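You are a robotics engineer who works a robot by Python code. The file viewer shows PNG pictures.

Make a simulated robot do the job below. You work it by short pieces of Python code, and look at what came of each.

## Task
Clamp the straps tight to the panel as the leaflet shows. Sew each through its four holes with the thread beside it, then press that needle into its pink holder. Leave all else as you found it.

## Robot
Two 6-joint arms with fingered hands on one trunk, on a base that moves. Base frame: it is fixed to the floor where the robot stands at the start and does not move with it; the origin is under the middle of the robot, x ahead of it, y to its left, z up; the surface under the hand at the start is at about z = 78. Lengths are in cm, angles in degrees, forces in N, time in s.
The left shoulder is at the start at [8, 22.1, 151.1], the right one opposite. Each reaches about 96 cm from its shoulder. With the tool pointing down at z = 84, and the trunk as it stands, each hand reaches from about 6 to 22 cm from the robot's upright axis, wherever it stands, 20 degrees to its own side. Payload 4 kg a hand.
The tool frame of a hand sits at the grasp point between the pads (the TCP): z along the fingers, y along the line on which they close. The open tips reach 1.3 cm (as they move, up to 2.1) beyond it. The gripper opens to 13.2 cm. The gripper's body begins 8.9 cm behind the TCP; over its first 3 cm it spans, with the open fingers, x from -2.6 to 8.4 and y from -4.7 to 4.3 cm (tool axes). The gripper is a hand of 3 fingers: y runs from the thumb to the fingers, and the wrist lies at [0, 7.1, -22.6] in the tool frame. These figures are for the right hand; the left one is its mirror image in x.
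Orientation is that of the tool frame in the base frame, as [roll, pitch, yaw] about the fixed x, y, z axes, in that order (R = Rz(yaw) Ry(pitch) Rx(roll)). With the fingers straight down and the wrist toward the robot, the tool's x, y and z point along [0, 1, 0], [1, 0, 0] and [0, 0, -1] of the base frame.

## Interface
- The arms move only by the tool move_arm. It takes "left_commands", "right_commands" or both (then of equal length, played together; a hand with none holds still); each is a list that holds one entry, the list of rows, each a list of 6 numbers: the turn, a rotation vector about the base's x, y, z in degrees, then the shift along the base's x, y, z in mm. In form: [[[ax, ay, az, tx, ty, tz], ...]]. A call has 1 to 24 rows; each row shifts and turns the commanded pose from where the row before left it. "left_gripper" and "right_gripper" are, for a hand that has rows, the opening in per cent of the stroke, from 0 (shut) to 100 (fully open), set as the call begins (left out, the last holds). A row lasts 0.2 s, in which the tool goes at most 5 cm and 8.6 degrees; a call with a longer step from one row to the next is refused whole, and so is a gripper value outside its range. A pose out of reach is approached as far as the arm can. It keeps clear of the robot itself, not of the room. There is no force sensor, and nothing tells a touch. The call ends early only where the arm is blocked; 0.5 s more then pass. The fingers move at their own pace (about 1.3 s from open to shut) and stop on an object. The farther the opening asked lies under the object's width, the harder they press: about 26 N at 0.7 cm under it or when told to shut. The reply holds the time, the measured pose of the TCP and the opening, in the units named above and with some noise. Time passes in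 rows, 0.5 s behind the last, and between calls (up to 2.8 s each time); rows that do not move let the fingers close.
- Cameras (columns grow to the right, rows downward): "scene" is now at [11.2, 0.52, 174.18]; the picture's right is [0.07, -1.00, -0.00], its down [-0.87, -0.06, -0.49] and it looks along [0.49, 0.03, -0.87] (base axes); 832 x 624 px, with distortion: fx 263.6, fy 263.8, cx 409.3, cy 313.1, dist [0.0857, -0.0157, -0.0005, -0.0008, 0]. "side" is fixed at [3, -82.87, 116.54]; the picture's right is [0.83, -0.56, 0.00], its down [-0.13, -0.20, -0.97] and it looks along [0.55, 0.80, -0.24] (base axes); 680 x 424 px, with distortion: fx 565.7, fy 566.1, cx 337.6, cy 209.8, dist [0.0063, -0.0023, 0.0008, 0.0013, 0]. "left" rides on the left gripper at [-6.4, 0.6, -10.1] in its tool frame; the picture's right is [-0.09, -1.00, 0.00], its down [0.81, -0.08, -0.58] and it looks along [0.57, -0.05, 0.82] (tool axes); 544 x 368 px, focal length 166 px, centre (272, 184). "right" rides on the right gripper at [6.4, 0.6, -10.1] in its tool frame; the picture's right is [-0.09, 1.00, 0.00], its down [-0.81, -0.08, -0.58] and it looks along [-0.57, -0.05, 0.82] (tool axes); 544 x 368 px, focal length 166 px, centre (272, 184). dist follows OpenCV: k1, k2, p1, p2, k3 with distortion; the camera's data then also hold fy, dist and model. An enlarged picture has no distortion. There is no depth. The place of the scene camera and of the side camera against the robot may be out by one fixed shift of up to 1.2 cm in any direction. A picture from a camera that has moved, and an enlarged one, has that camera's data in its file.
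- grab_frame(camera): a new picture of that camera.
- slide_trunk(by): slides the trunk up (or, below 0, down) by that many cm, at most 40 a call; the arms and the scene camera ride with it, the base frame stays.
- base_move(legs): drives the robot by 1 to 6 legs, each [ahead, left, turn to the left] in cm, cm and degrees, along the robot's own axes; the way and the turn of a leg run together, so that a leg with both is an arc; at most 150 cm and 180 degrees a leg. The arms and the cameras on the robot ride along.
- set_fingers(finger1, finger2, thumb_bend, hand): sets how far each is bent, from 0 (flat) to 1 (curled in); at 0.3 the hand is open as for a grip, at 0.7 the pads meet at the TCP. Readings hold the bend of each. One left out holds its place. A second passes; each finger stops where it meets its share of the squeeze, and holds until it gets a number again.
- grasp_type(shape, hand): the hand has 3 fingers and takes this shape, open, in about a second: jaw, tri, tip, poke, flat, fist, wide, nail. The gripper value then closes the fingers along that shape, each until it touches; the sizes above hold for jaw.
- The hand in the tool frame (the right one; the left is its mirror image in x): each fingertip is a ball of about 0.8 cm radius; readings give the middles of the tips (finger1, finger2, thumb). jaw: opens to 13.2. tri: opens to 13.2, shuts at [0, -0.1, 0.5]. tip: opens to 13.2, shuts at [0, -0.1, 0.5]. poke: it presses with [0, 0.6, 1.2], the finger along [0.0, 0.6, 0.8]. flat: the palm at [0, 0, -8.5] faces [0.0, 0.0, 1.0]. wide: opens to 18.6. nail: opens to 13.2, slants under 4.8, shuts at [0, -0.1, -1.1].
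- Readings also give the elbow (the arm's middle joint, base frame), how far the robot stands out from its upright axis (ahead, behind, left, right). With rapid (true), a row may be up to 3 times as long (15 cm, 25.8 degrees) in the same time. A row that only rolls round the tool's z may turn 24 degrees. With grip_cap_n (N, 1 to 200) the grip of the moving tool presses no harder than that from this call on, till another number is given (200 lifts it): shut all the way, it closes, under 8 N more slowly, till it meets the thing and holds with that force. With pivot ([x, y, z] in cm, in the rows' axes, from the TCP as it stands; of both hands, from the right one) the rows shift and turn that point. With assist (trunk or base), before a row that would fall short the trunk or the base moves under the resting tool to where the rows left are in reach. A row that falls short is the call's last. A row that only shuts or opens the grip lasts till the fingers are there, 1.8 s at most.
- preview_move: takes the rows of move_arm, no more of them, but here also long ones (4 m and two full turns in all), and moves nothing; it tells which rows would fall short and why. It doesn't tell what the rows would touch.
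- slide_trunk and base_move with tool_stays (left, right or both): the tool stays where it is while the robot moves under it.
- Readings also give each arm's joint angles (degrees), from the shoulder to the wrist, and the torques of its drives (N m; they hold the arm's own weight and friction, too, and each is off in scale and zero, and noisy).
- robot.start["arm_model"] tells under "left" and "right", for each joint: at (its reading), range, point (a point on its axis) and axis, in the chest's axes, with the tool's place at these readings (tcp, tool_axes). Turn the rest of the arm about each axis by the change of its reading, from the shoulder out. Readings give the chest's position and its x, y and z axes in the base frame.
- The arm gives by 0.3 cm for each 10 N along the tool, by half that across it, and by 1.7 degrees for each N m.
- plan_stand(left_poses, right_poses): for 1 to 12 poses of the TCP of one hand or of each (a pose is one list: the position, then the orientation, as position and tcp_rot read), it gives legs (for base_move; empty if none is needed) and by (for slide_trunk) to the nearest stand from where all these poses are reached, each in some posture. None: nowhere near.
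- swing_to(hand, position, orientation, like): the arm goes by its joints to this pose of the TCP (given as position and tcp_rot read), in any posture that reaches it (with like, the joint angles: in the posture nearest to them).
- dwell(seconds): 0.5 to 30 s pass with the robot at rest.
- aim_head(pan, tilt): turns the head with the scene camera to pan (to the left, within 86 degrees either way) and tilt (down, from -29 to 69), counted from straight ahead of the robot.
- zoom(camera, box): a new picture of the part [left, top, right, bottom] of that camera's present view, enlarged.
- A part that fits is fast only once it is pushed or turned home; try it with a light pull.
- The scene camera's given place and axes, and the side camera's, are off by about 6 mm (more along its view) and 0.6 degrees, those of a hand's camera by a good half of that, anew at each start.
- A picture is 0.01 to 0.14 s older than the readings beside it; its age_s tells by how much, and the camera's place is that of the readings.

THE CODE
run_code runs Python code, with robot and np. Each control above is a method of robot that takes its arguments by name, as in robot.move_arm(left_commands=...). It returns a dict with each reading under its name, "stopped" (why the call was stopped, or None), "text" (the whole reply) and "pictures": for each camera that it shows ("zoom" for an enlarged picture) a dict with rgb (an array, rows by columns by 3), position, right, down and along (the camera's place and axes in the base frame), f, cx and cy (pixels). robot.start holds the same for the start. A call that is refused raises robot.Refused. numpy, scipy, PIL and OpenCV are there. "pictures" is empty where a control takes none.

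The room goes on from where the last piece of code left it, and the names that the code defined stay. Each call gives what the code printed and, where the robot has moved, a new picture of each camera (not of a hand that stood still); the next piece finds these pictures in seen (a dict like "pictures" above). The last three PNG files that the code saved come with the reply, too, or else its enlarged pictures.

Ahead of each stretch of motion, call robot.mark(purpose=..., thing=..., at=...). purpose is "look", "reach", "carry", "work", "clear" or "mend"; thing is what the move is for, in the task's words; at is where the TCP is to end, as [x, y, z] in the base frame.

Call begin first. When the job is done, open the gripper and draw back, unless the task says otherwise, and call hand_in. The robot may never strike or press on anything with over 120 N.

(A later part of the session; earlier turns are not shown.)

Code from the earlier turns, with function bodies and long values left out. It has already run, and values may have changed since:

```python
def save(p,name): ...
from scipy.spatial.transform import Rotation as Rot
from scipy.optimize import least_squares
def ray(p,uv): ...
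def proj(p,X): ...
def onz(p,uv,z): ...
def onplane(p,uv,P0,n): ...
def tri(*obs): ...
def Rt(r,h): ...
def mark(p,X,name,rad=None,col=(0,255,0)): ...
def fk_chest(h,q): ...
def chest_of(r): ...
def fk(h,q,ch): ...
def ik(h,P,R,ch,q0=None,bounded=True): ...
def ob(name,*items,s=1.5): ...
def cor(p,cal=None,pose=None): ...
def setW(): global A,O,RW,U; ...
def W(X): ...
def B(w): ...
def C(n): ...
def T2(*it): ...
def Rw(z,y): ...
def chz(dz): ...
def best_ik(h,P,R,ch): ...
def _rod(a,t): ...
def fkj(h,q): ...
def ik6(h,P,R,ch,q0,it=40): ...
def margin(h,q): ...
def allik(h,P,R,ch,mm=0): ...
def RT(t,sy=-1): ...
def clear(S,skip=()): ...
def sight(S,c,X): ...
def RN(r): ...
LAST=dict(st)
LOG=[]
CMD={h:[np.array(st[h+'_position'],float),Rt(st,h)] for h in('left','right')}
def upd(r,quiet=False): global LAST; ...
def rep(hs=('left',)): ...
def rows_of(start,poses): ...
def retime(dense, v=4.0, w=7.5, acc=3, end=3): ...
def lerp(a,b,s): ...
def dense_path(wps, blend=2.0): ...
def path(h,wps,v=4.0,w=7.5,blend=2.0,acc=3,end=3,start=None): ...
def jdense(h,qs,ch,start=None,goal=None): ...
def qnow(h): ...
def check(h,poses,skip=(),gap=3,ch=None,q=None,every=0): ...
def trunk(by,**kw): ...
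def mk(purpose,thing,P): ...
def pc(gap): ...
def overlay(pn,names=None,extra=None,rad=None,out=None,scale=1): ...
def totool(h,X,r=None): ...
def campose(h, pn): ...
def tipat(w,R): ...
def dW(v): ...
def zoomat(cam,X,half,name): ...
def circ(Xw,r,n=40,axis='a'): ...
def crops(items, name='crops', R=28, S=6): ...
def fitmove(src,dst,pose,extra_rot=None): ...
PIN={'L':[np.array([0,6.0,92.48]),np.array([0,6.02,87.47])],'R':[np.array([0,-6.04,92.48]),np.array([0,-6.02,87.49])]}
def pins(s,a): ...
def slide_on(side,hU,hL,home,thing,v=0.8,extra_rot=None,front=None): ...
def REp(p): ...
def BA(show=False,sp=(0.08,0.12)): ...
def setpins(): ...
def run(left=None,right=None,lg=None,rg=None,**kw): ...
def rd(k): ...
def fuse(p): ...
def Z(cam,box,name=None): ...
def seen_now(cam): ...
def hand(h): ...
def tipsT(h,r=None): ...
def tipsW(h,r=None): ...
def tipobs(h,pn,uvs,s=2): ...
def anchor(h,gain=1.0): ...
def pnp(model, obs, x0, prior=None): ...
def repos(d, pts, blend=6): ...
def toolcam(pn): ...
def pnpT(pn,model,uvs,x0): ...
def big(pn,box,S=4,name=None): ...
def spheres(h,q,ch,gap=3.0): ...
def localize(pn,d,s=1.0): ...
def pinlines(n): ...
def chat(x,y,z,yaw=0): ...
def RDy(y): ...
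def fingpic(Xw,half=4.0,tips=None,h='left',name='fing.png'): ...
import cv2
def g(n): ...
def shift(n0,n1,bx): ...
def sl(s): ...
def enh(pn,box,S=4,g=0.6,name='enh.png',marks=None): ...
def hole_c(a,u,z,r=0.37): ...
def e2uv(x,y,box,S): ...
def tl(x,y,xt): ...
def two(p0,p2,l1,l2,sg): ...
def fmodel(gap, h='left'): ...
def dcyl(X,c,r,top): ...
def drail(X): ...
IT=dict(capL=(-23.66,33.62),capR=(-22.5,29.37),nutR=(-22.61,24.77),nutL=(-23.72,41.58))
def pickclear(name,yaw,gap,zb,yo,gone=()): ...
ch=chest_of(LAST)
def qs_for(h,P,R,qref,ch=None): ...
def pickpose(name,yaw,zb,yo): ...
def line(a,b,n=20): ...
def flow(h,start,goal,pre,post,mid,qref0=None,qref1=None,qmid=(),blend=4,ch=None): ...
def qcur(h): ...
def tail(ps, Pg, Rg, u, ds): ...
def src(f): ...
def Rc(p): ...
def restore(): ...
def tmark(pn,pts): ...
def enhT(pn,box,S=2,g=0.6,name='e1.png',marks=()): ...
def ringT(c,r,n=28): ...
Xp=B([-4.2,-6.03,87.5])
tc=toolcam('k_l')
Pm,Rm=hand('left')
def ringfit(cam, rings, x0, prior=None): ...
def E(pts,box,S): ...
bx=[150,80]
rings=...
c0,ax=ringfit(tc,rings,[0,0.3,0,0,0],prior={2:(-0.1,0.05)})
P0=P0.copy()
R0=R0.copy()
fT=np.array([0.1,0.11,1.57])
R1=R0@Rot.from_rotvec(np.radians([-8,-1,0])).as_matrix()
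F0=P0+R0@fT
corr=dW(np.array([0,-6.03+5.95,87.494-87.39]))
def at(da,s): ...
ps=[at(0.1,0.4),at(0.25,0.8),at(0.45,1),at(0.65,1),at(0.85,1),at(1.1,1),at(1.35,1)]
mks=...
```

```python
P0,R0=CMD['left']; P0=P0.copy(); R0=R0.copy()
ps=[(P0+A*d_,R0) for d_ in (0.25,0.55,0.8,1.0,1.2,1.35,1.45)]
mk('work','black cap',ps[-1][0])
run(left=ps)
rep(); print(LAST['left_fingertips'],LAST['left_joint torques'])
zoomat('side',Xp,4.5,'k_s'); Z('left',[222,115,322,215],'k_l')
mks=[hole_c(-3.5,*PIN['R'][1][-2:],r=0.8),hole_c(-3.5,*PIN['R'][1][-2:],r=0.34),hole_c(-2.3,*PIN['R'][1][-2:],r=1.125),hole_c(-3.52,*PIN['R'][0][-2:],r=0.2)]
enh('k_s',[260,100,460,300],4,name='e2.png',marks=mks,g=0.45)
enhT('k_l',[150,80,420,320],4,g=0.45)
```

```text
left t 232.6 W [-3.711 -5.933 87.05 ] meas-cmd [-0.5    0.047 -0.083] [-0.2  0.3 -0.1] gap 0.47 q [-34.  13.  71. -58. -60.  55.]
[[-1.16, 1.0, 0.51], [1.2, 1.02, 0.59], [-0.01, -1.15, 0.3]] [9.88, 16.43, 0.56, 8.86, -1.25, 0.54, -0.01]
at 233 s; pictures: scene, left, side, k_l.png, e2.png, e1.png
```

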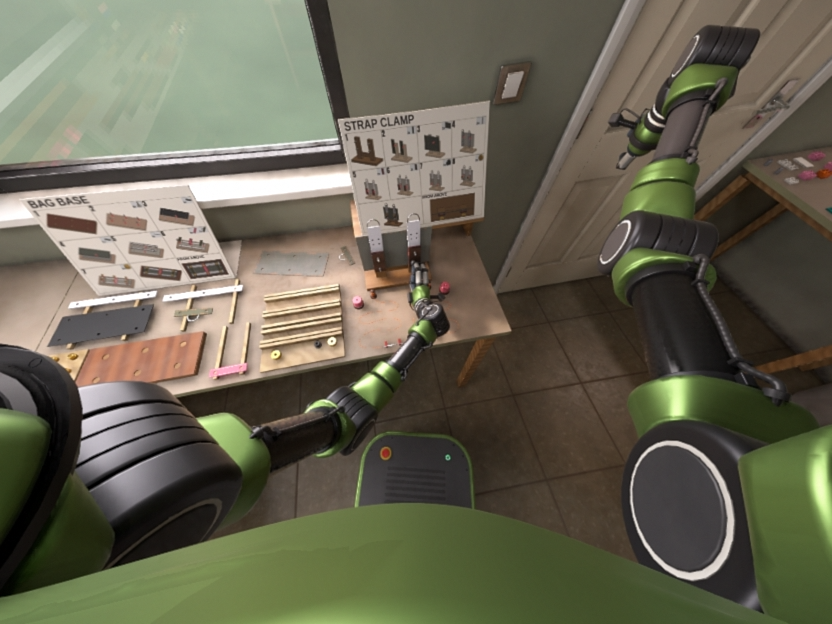

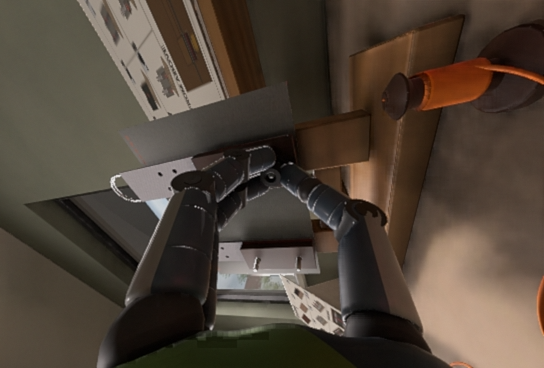

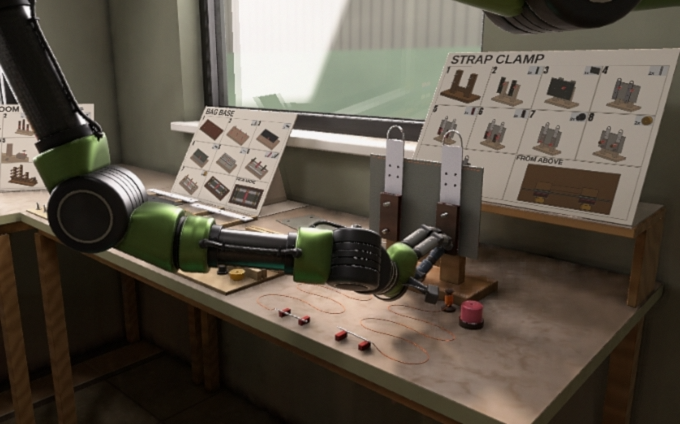

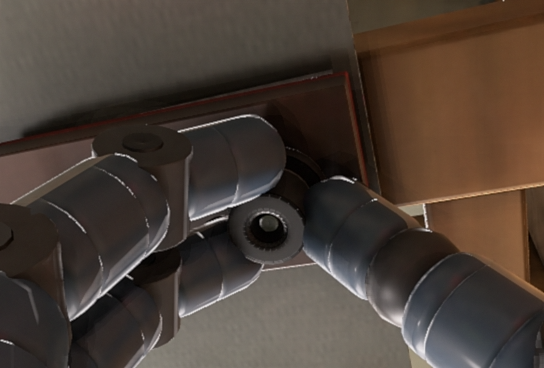

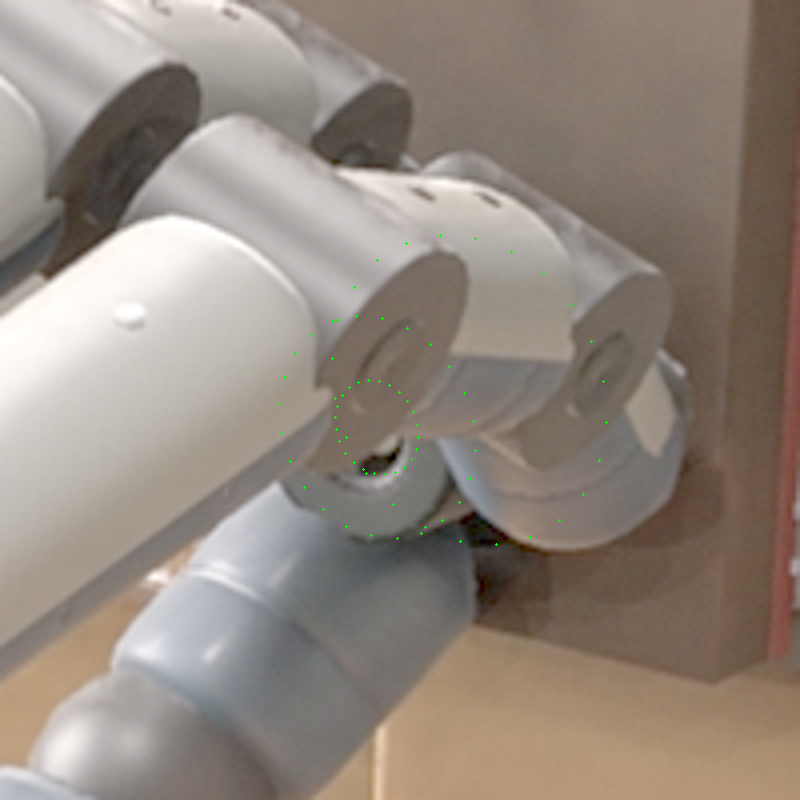

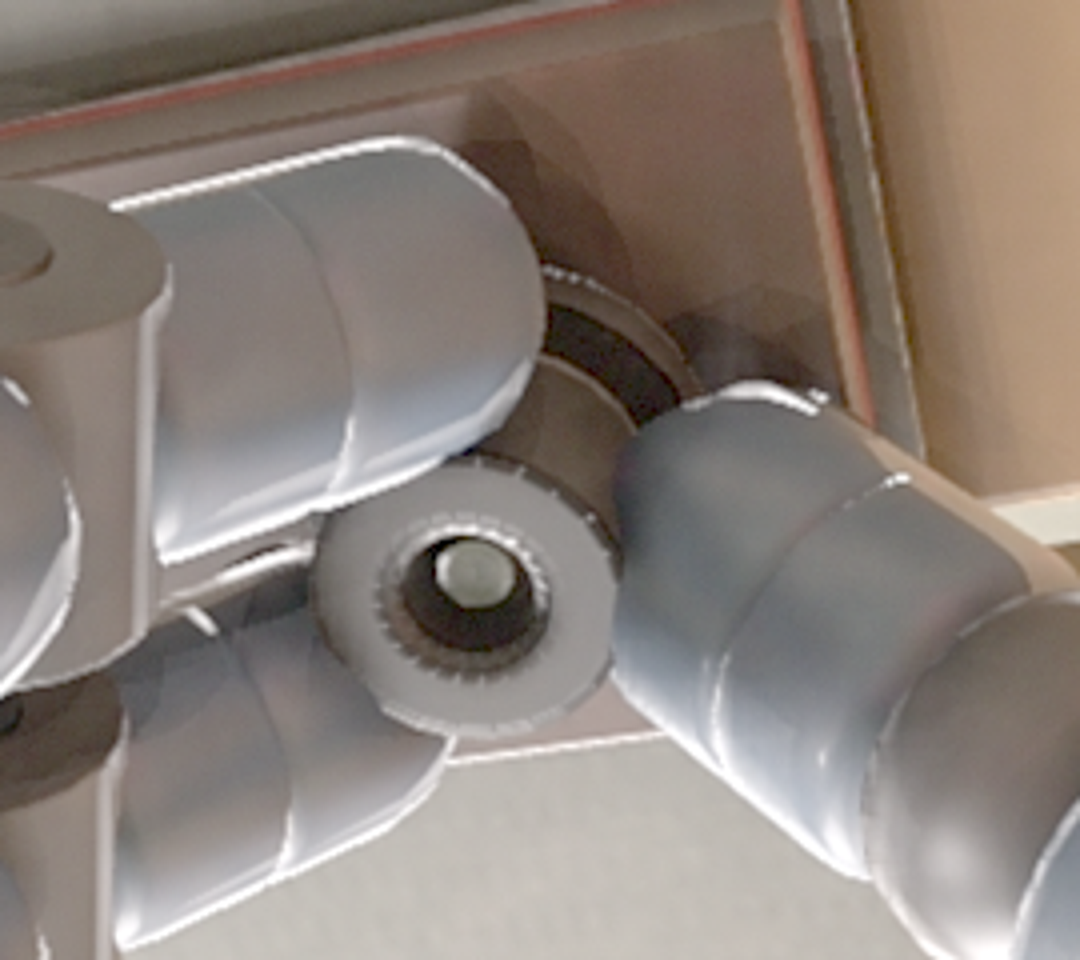

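```python
src_=np.float32([(125,189),(698,110),(694,389),(142,470)])
# base plate in the leaflet; scale from the posts' spacing (12 cm)
for Hh in (500,):
    M=cv2.getPerspectiveTransform(src_,np.float32([(0,0),(1000,0),(1000,Hh),(0,Hh)]))
Z('scene',[432,208,456,226],'lf4')
enh('lf4',[0,0,832,624],1,name='e1.png',g=0.6)
zoomat('side',B([-1.5,-7.5,87.0]),2.8,'k_s2')
mks=[np.array([B([a,-8.02,z]) for z in np.linspace(85.7,94,60)]) for a in (-1.8,-1.07)]+[np.array([B([0,-7.92,z]) for z in np.linspace(82,85,20)])]
enh('k_s2',[200,40,560,400],3,name='e2.png',marks=mks,g=0.5);
```

```text
at 233 s; pictures: e1.png, k_s2.png, e2.png
```

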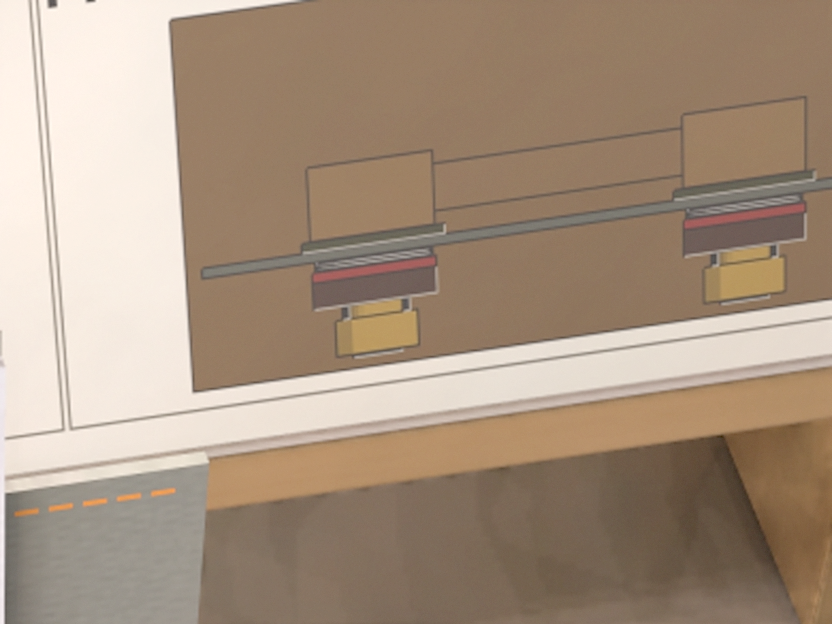

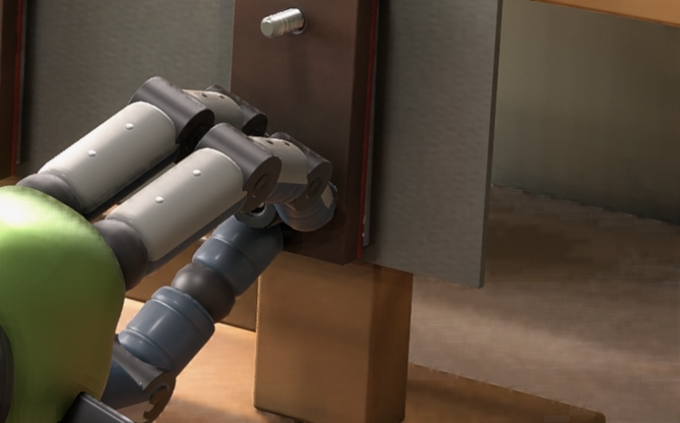

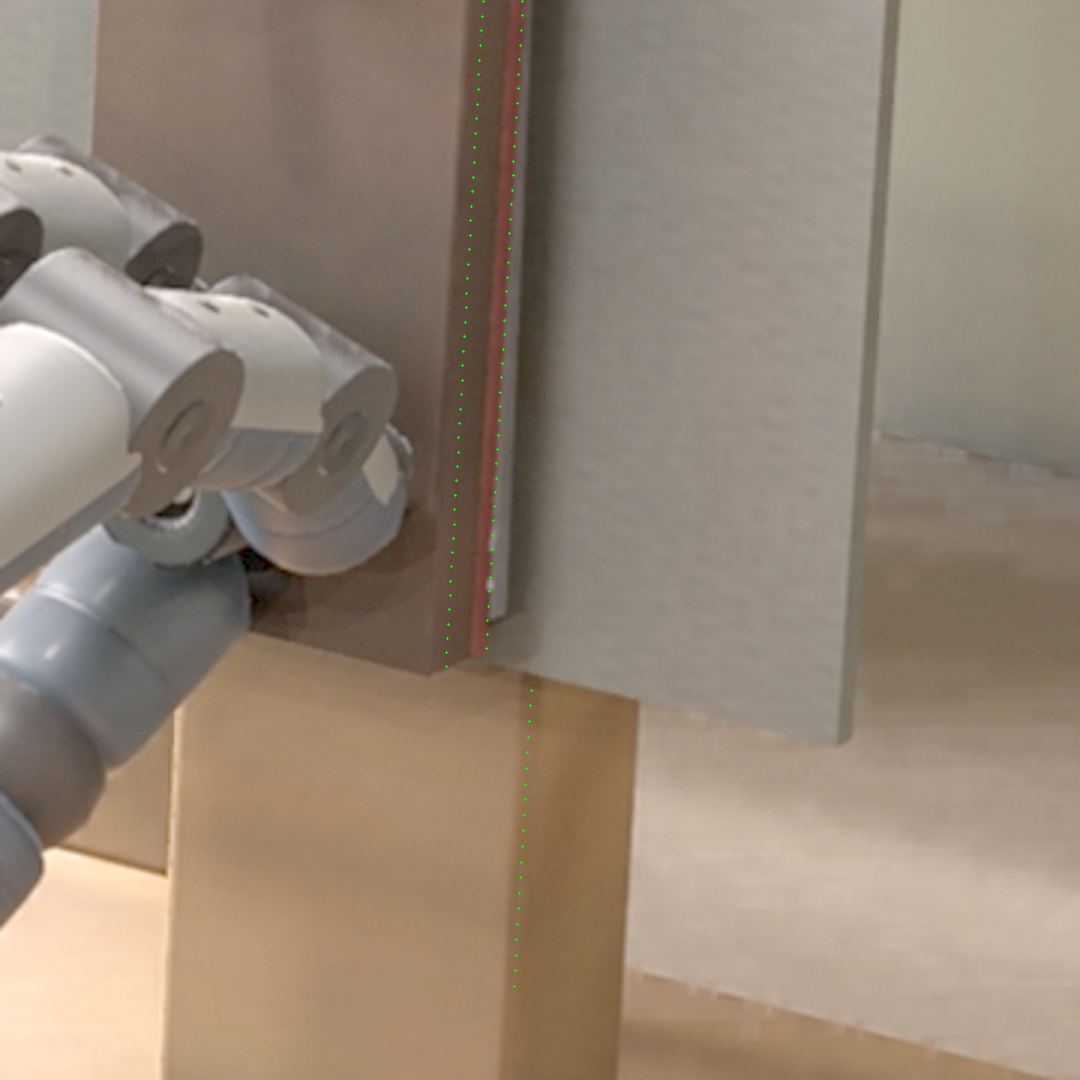

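```python
zoomat('side',B([-1.5,-7.5,89.0]),6.5,'k_s3')
mks=[hole_c(-3.52,*PIN['R'][0][-2:],r=0.2),hole_c(-3.52,*PIN['L'][0][-2:],r=0.2),hole_c(-3.52,*PIN['L'][1][-2:],r=0.2)]+[np.array([B([a,u,z]) for z in np.linspace(79.6,85,20)]) for a,u in ((0,-7.92),(2,-7.92),(0,-4.1))]+[np.array([B([a,-8.02,z]) for z in np.linspace(85.7,94.2,30)]) for a in (-1.8,)]
enh('k_s3',[200,0,520,424],3,name='e2.png',marks=mks,g=0.5);
zoomat('scene',B([-1.5,-6,90.0]),5,'k_h')
mks=[hole_c(-3.52,*PIN['R'][0][-2:],r=0.2),hole_c(-3.52,*PIN['L'][0][-2:],r=0.2),hole_c(-3.52,*PIN['L'][1][-2:],r=0.2)]+[np.array([B([a,u,94.22]) for u in np.linspace(-8,-4,20)]) for a in (-1.8,)]
enh('k_h',[140,200,500,420],4,name='e3.png',marks=mks,g=0.5);
```

```text
at 233 s; pictures: e2.png, k_h.png, e3.png
```

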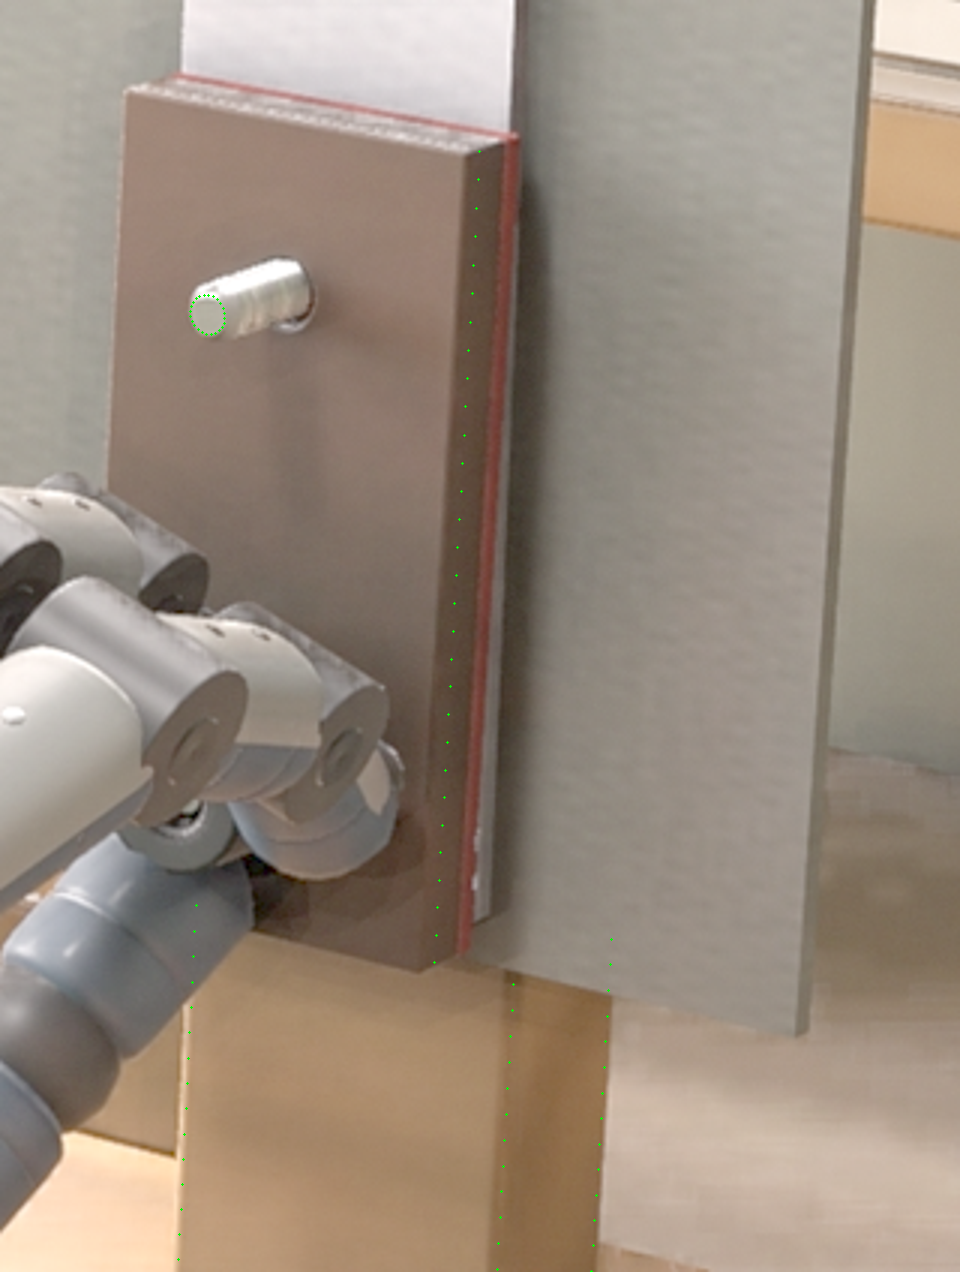

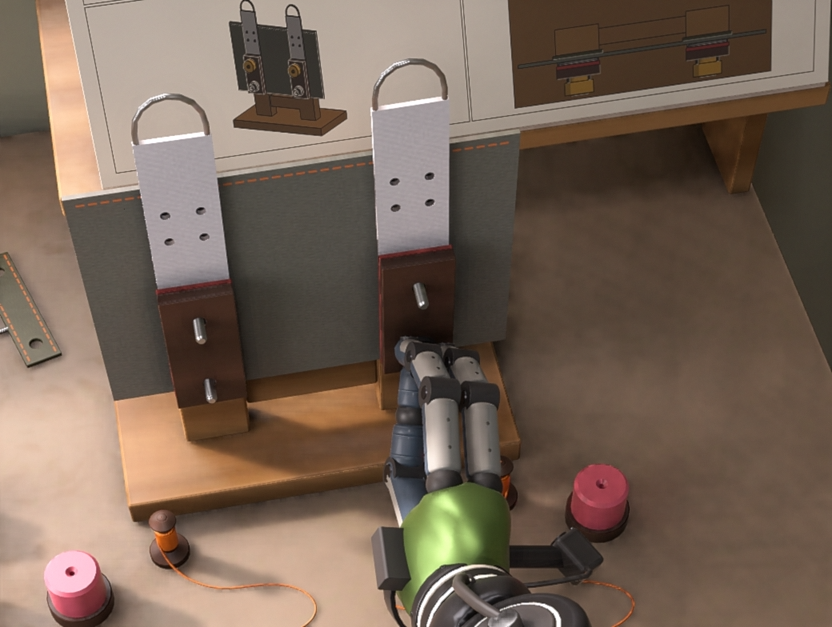

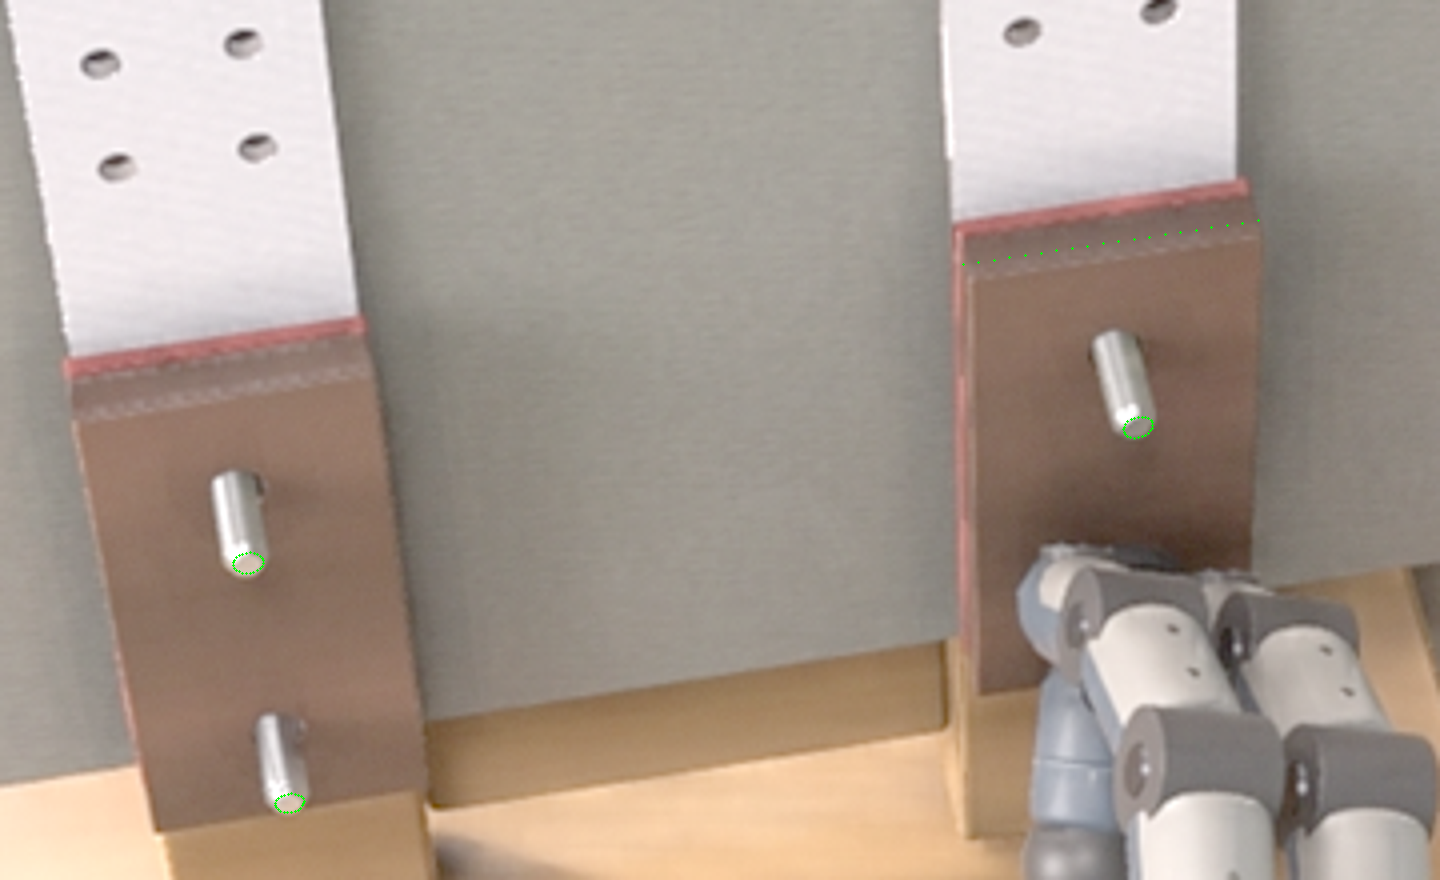

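```python
P0,R0=CMD['left']; P0=P0.copy(); R0=R0.copy()
ps=[(P0-A*d_,R0) for d_ in (0.25,0.5,0.7,0.85,0.95)]
mk('work','black cap',ps[-1][0])
run(left=ps)
rep(); print(LAST['left_fingertips'],LAST['left_joint torques'])
zoomat('side',Xp,4.5,'k_s'); Z('left',[222,115,322,215],'k_l')
mks=[hole_c(-3.5,*PIN['R'][1][-2:],r=0.8),hole_c(-3.5,*PIN['R'][1][-2:],r=0.34),hole_c(-2.3,*PIN['R'][1][-2:],r=1.125),hole_c(-3.52,*PIN['R'][0][-2:],r=0.2)]
enh('k_s',[260,100,460,300],4,name='e2.png',marks=mks,g=0.45)
enhT('k_l',[150,80,420,320],4,g=0.45)
```

```text
left t 233.8 W [-3.686 -6.001 87.21 ] meas-cmd [ 0.475 -0.021  0.077] [-0.1  0.2 -0. ] gap 0.42 q [-34.  13.  72. -58. -60.  55.]
[[-1.16, 1.0, 0.51], [1.2, 1.02, 0.59], [-0.02, -1.06, 0.39]] [3.63, 9.96, 0.71, 8.9, -0.95, -0.32, 0.18]
at 234 s; pictures: scene, side, k_l.png, e2.png, e1.png
```

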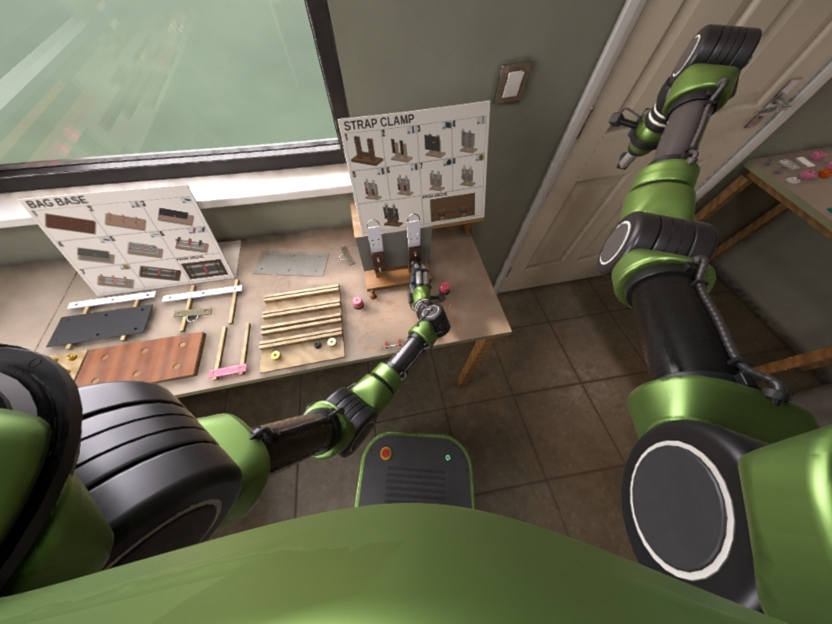

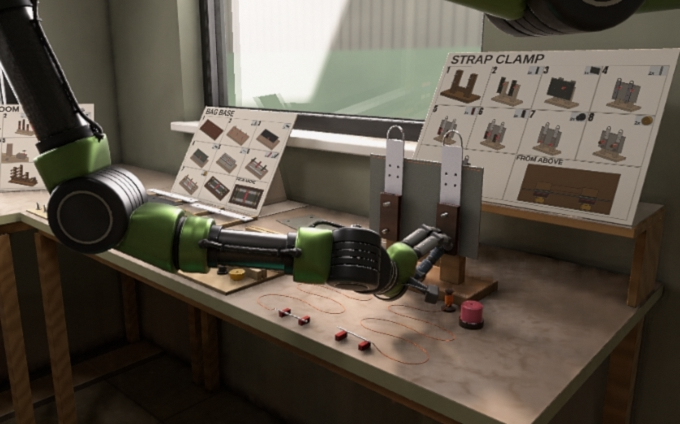

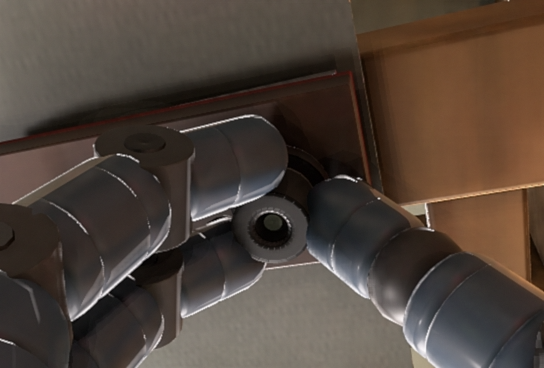

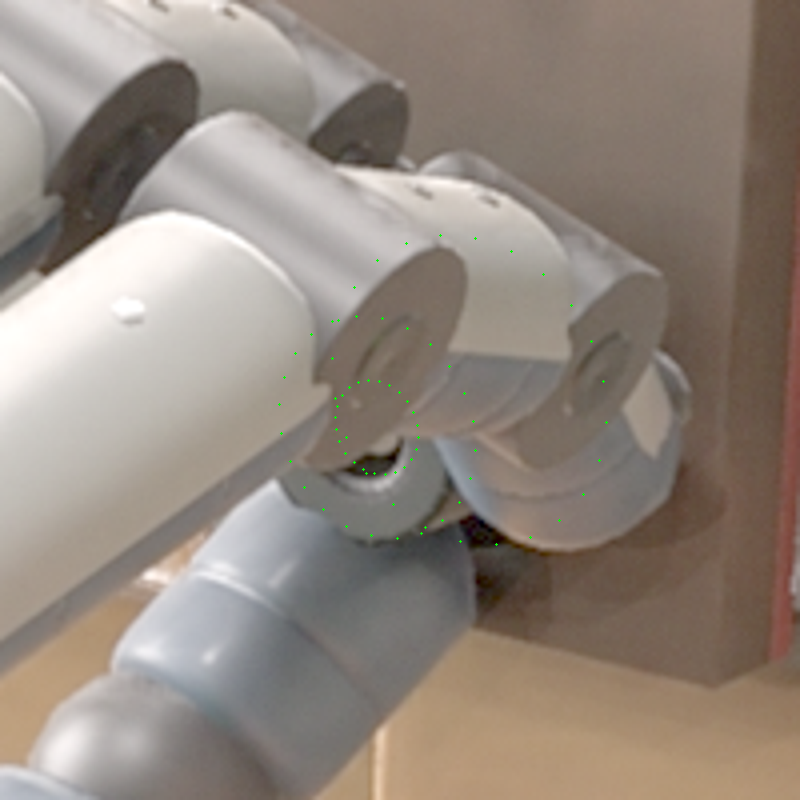

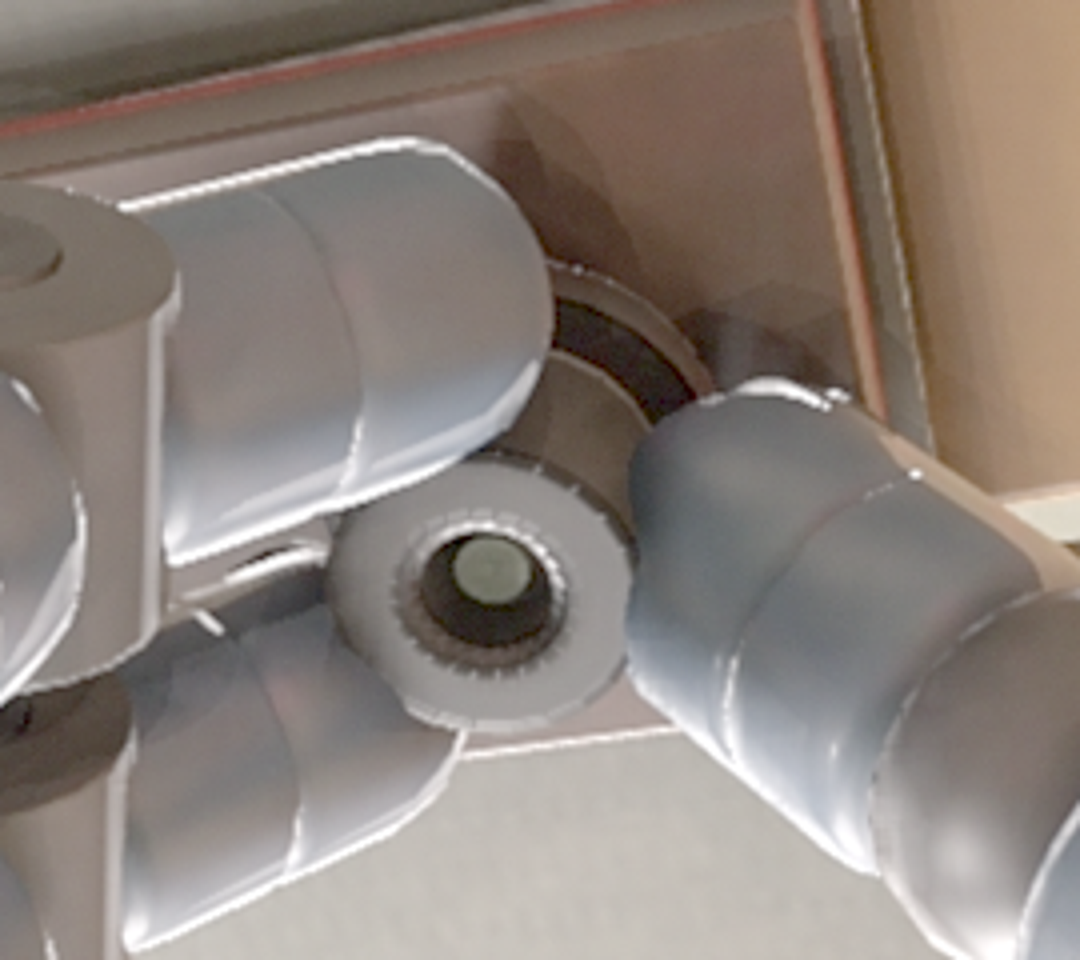

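```python
CMD['left'][0]=CMD['left'][0]+dW(np.array([0.2,-0.02,0.08]))
def RDt(yaw,tilt): return RDy(yaw)@Rot.from_euler('x',tilt,degrees=True).as_matrix()
def pickpose(name,yaw,zb,yo,tilt=-6,xo=0):
    R=RDt(yaw,tilt); return B([*IT[name],zb])-R@np.array([xo,yo,0.47]),R
def pickclear(name,yaw,gap,zb,yo,gone=(),tilt=-6,xo=0):
    P,R=pickpose(name,yaw,zb,yo,tilt,xo); S=fmodel(gap)
    X=np.array([W(P+R@s[:3]) for s in S]); out={'rail':(drail(X)-S[:,3]).min(),'board':(X[:,2]-S[:,3]).min()-78.72}
    for k,c in IT.items():
        if k in gone: continue
        out[k]=(dcyl(X,c,1.38 if k[0]=='n' else 0.8,80.33)-S[:,3]).min()
    return {k:round(float(v),2) for k,v in out.items() if v<1.2}
for yaw in (-105,-100,-95):
    for gap in (1.7,2.0):
        print(yaw,gap,pickclear('capR',yaw,gap,79.85,0.25,('capL',)))
```

```text
-105 1.7 {'rail': 0.25, 'board': 0.09, 'capR': 0.19, 'nutR': 0.18}
-105 2.0 {'rail': 0.25, 'board': 0.07, 'capR': 0.31, 'nutR': 0.1}
-100 1.7 {'rail': 0.11, 'board': 0.09, 'capR': 0.19, 'nutR': 0.28}
-100 2.0 {'rail': 0.14, 'board': 0.07, 'capR': 0.31, 'nutR': 0.19}
-95 1.7 {'rail': -0.02, 'board': 0.09, 'capR': 0.19, 'nutR': 0.41}
-95 2.0 {'rail': -0.01, 'board': 0.07, 'capR': 0.31, 'nutR': 0.32}
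at 234 s; pictures: none, as the robot has not moved
```

```python
P0,R0=CMD['left']; P0=P0.copy(); R0=R0.copy()
Pk,Rk=pickpose('capR',-101,79.97,0.25,xo=0.08)
print(pickclear('capR',-101,1.9,79.97,0.25,('capL',),xo=0.08))
Ph=Pk+[0,0,1.9]
d=flow('left',(P0,R0),(Ph,Rk),-A*2.8,np.array([0,0,1.5]),[B([-14,2,89]),B([-20.5,21,87.5])],qref1=[9,-5,112,-40,-100,-105])
ps=retime(d,v=4.0,w=7.5,acc=4,end=4)
ps=[(P0,R0),(P0-A*0.1,R0)]+tail(ps,Ph,Rk,[0,0,1],(1.0,0.35,0))
check('left',ps,gap=1.9,every=3)
mk('reach','black cap',Pk)
run(left=ps,lg=pc(1.9))
rep(); print(LAST['left_fingertips'])
Z('left',[202,100,342,240],'k_l'); zoomat('side',B([-22.5,29.4,80.8]),4.5,'k_s')
Pm,Rm=hand('left')
def toT(Xw,pose=None):
    P,R=pose or hand('left'); return (np.array([B(x) for x in np.atleast_2d(Xw)])-P)@R
def ringW(c,z,r,n=28): return np.array([[c[0]+r*np.cos(t),c[1]+r*np.sin(t),z] for t in np.linspace(0,2*np.pi,n,endpoint=False)])
enhT('k_l',[0,0,544,368],2,marks=[toT(ringW(IT['capR'],80.35,0.8)),toT(ringW(IT['nutR'],80.3,1.38)),toT([[-20.6,u,80.55] for u in np.arange(22,36,0.3)])])
```

```text
{'rail': 0.24, 'board': 0.2, 'capR': 0.22, 'nutR': 0.28}
   0 [-4.  -6.  87.2] [-34.  13.  71. -58. -60.  55.] [(-0.7, 'redR', 'tip'), (0.8, 'pan', 'tip')]
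   3 [-6.9 -5.9 87.2] [-36.  10.  76. -58. -63.  55.] [(1.8, 'redR', 'tip'), (2.9, 'table', 'finger')]
   6 [-11.4  -1.5  88.2] [-38.   1.  92. -56. -80.  31.] [(4.7, 'table', 'cam'), (6.8, 'redR', 'tip')]
   9 [-14.9   4.7  88.8] [-35.  -5. 107. -53. -93.   3.] [(7.0, 'table', 'cam'), (8.8, 'spoolL', 'tip')]
   12 [-17.3  11.5  88.2] [ -27.   -8.  118.  -50. -102.  -27.] [(7.8, 'holdL', 'tip'), (8.6, 'table', 'tip')]
   15 [-19.6  18.4  87.7] [ -14.   -9.  124.  -46. -107.  -60.] [(5.6, 'rack', 'tip'), (6.8, 'nuts', 'tip')]
   18 [-21.5  25.2  86.1] [   1.   -6.  123.  -40. -107.  -91.] [(4.0, 'rack', 'tip'), (4.3, 'nuts', 'tip')]
   21 [-22.5  29.7  83.3] [  11.   -3.  116.  -35. -105. -110.] [(1.5, 'nuts', 'tip'), (1.5, 'rack', 'tip')]
left 24 rows; ikerr 0.0 joint margin (np.float64(7.5), 17, array([  -4.,   -7.,  124.,  -42., -108.,  -81.])) max step 11 end q [  11.   -3.  115.  -35. -103. -109.] 
   clear [(-0.7, 'redR', 'tip', 0), (0.5, 'nuts', 'tip', 23), (0.7, 'rack', 'tip', 23), (0.8, 'pan', 'tip', 0)]
left t 240.0 W [-22.614  29.731  82.23 ] meas-cmd [-0.092  0.054 -0.081] [0.2 0.2 0.2] gap 1.73 q [  11.   -4.  116.  -35. -104. -109.]
[[-1.13, 1.77, 0.62], [1.23, 1.81, 0.68], [-0.05, -1.84, 0.53]]
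at 240 s; pictures: scene, left, side, k_l.png, k_s.png, e1.png
```

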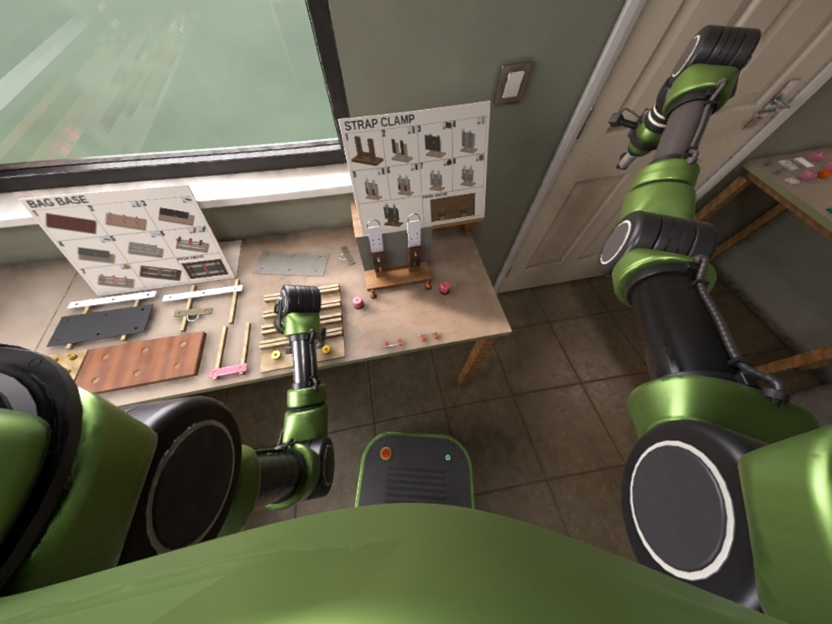

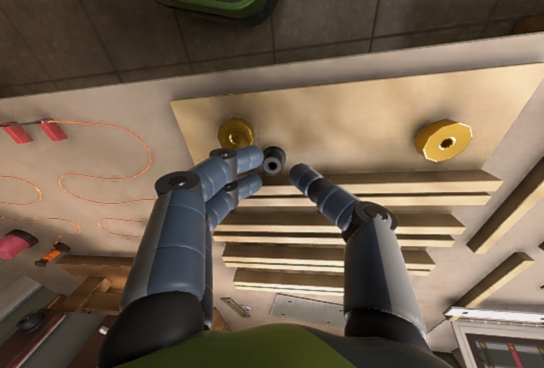

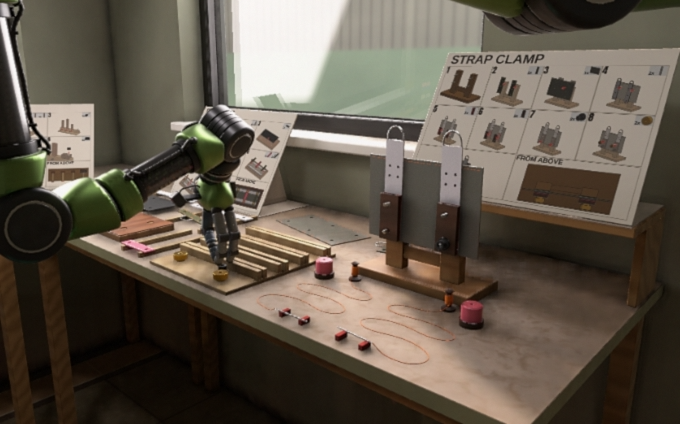

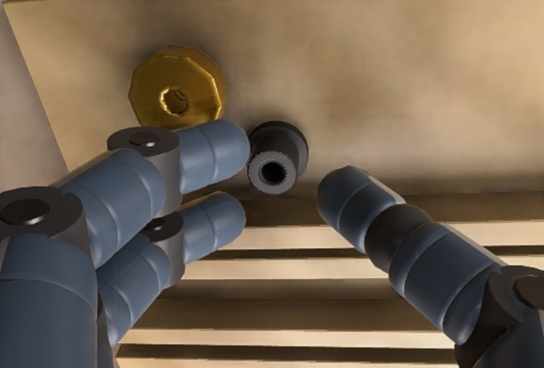

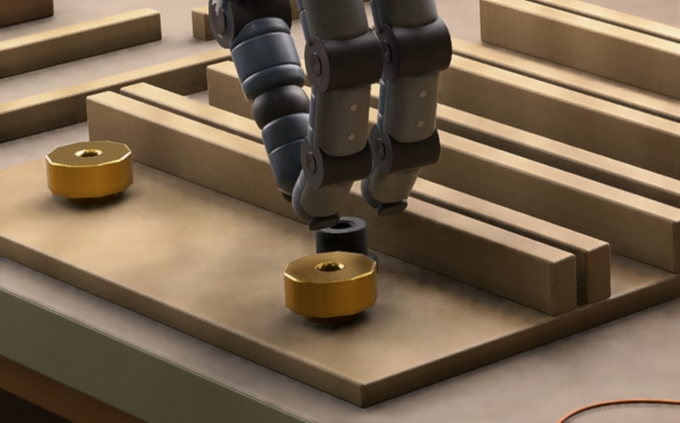

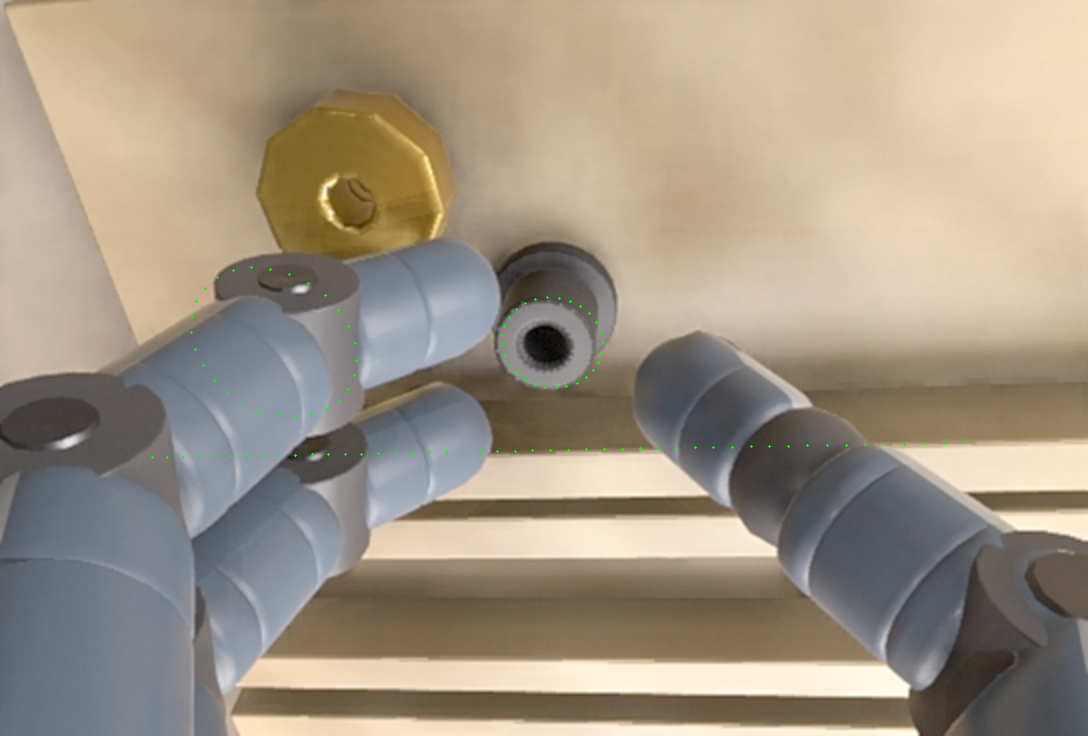

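```python
zoomat('scene',B([-24,27,80.3]),6,'k_h')
print(W(onz(C('k_s'),(330,266),80.3)), W(onz(C('k_l'),(174,101),80.3)))
print(type(LOG[-1]), list(LOG[-1].keys())[:8] if isinstance(LOG[-1],dict) else LOG[-1])
for r in LOG[-8:]:
    if isinstance(r,dict): print(r.get('t'),np.round(W(np.array(r['left_elbow'])),1),r.get('chest position'),r['left_joint angles'],r.get('stopped'))
print(LOG[-1]['text'] if isinstance(LOG[-1],dict) and 'text' in LOG[-1] else '')
q=qs_for('left',P0,R0,[-34,13,72,-58,-60,55])
S=spheres('left',q,ch,1.9); print(type(S),S[0])
```

```text
[-24.88  26.72  80.3 ] [-24.919  26.566  80.3  ]
<class 'dict'> ['stopped', 'text', 't', 'left_position', 'left_tcp_rot', 'left_finger_gap', 'left_shape', 'left_bend']
216.5 [-48.3  15.2  99.7] [0.09, -19.58, 134.09] [-36.1, 18.3, 0.0, 62.2, -90.9, -83.7, 9.7] None
222.4 [-61.6  26.8  96.9] [0.14, -19.57, 134.06] [16.3, -11.2, 0.0, 118.8, -30.0, -80.2, -132.3] None
223.6 [-62.   26.9  96.7] [0.11, -19.58, 134.06] [16.1, -11.6, 0.0, 118.7, -30.1, -80.0, -132.0] None
228.9 [-50.8  17.9  98.3] [0.2, -19.68, 134.02] [-36.3, 12.3, 0.0, 77.5, -50.0, -71.1, 49.7] None
230.8 [-50.5  18.5  98. ] [0.2, -19.7, 134.02] [-34.4, 11.8, 0.0, 73.1, -58.0, -60.9, 55.0] None
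232.6 [-49.9  18.2  98.2] [-0.13, -19.78, 133.9] [-33.5, 13.1, 0.0, 71.1, -58.1, -59.9, 55.0] None
233.8 [-50.1  18.4  98.4] [0.33, -19.65, 133.98] [-33.8, 12.6, 0.0, 72.1, -58.0, -60.4, 54.8] None
240.0 [-57.   26.7  96.2] [0.12, -19.5, 133.99] [10.9, -3.7, 0.0, 115.6, -34.9, -103.7, -108.9] None
t: 240.0
left_position: [41.55, 13.77, 82.23]
left_tcp_rot: [174.2, 0.2, 3.0]
left_finger_gap: 1.73
left_shape: jaw
left_bend: [0.64, 0.64, 0.65]
left_fingertips: [[-1.13, 1.77, 0.62], [1.23, 1.81, 0.68], [-0.05, -1.84, 0.53]]
left_joint angles: [10.9, -3.7, 0.0, 115.6, -34.9, -103.7, -108.9]
left_joint torques: [4.74, 5.84, 0.58, 7.81, -0.61, 0.21, -0.07]
left_elbow: [8.93, 2.62, 96.22]
right_position: [85.03, -69.23, 115.86]
right_tcp_rot: [129.1, -1.1, 65.8]
right_finger_gap: 2.92
right_shape: jaw
right_bend: [0.61, 0.61, 0.61]
right_fingertips: [[1.2, 2.34, 0.5], [-1.25, 2.34, 0.5], [0.01, -2.46, 0.37]]
right_joint angles: [19.3, 69.0, 0.0, 47.4, 0.2, -105.2, 5.1]
right_joint torques: [0.25, 28.1, 0.44, 7.25, -0.02, 0.28, -0.09]
right_elbow: [41.94, -53.87, 124.1]
left joints allow a turn about the tool's z of: [60.0, -10.0]
trunk travel left (down, up): [-59.2, 24.8]
robot x, y, heading: [-0.4, -19.95, 0.0]
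stands out: [88.7, 29.0, 39.9, 52.9]
chest position: [0.12, -19.5, 133.99]
chest axes: [[1.0, 0.0001, -0.0029], [-0.0001, 1.0, 0.0005], [0.0029, -0.0005, 1.0]]
head pan, tilt: [3.7, 60.1]
<class 'tuple'> [[  7.497   2.481 134.159]
 [  8.974   1.508 129.072]
 [ 10.451   0.535 123.985]
 [ 11.928  -0.438 118.898]
 [ 13.405  -1.412 113.811]
 [ 14.882  -2.385 108.724]
 [ 16.359  -3.358 103.637]
 [ 17.836  -4.331  98.55 ]
 [ 17.836  -4.331  98.55 ]
 [ 26.546 -10.143  93.611]
 [ 29.749 -12.286  93.195]
 [ 32.952 -14.429  92.779]
 [ 36.156 -16.572  92.363]
 [ 39.359 -18.714  91.947]
 [ 42.562 -20.857  91.531]
 [ 45.766 -23.     91.115]
 [ 45.766 -23.     91.115]
 [ 45.766 -23.     91.115]
 [ 48.338 -21.853  89.614]
 [ 50.91  -20.706  88.113]
 [ 53.482 -19.559  86.611]
 [ 56.872 -17.9    84.235]
 [ 56.689 -19.094  87.306]
 [ 57.66  -21.939  85.291]
 [ 58.267 -23.499  84.72 ]
 [ 58.874 -25.058  84.15 ]
 [ 53.78  -15.654  86.858]
 [ 68.312 -15.978  89.503]
 [ 67.355 -16.42   90.105]
 [ 66.399 -16.863  90.706]
 [ 66.399 -16.863  90.706]
 [ 64.801 -17.37   91.095]
 [ 63.203 -17.878  91.483]
 [ 63.203 -17.878  91.483]
 [ 61.099 -17.973  90.469]
 [ 58.994 -18.069  89.455]
 [ 68.809 -18.176  88.678]
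 [ 67.853 -18.618  89.279]
 [ 66.897 -19.061  89.881]
 [ 66.897 -19.061  89.881]
 [ 65.299 -19.568  90.269]
 [ 63.701 -20.076  90.658]
 [ 63.701 -20.076  90.658]
 [ 61.596 -20.171  89.644]
 [ 59.491 -20.267  88.63 ]
 [ 68.757 -15.796  85.796]
 [ 67.887 -15.679  84.959]
 [ 67.017 -15.561  84.122]
 [ 67.017 -15.561  84.122]
 [ 65.5   -15.537  83.144]
 [ 63.984 -15.514  82.167]
 [ 63.984 -15.514  82.167]
 [ 61.78  -16.255  82.813]
 [ 59.576 -16.996  83.459]]
at 240 s; pictures: k_h.png
```

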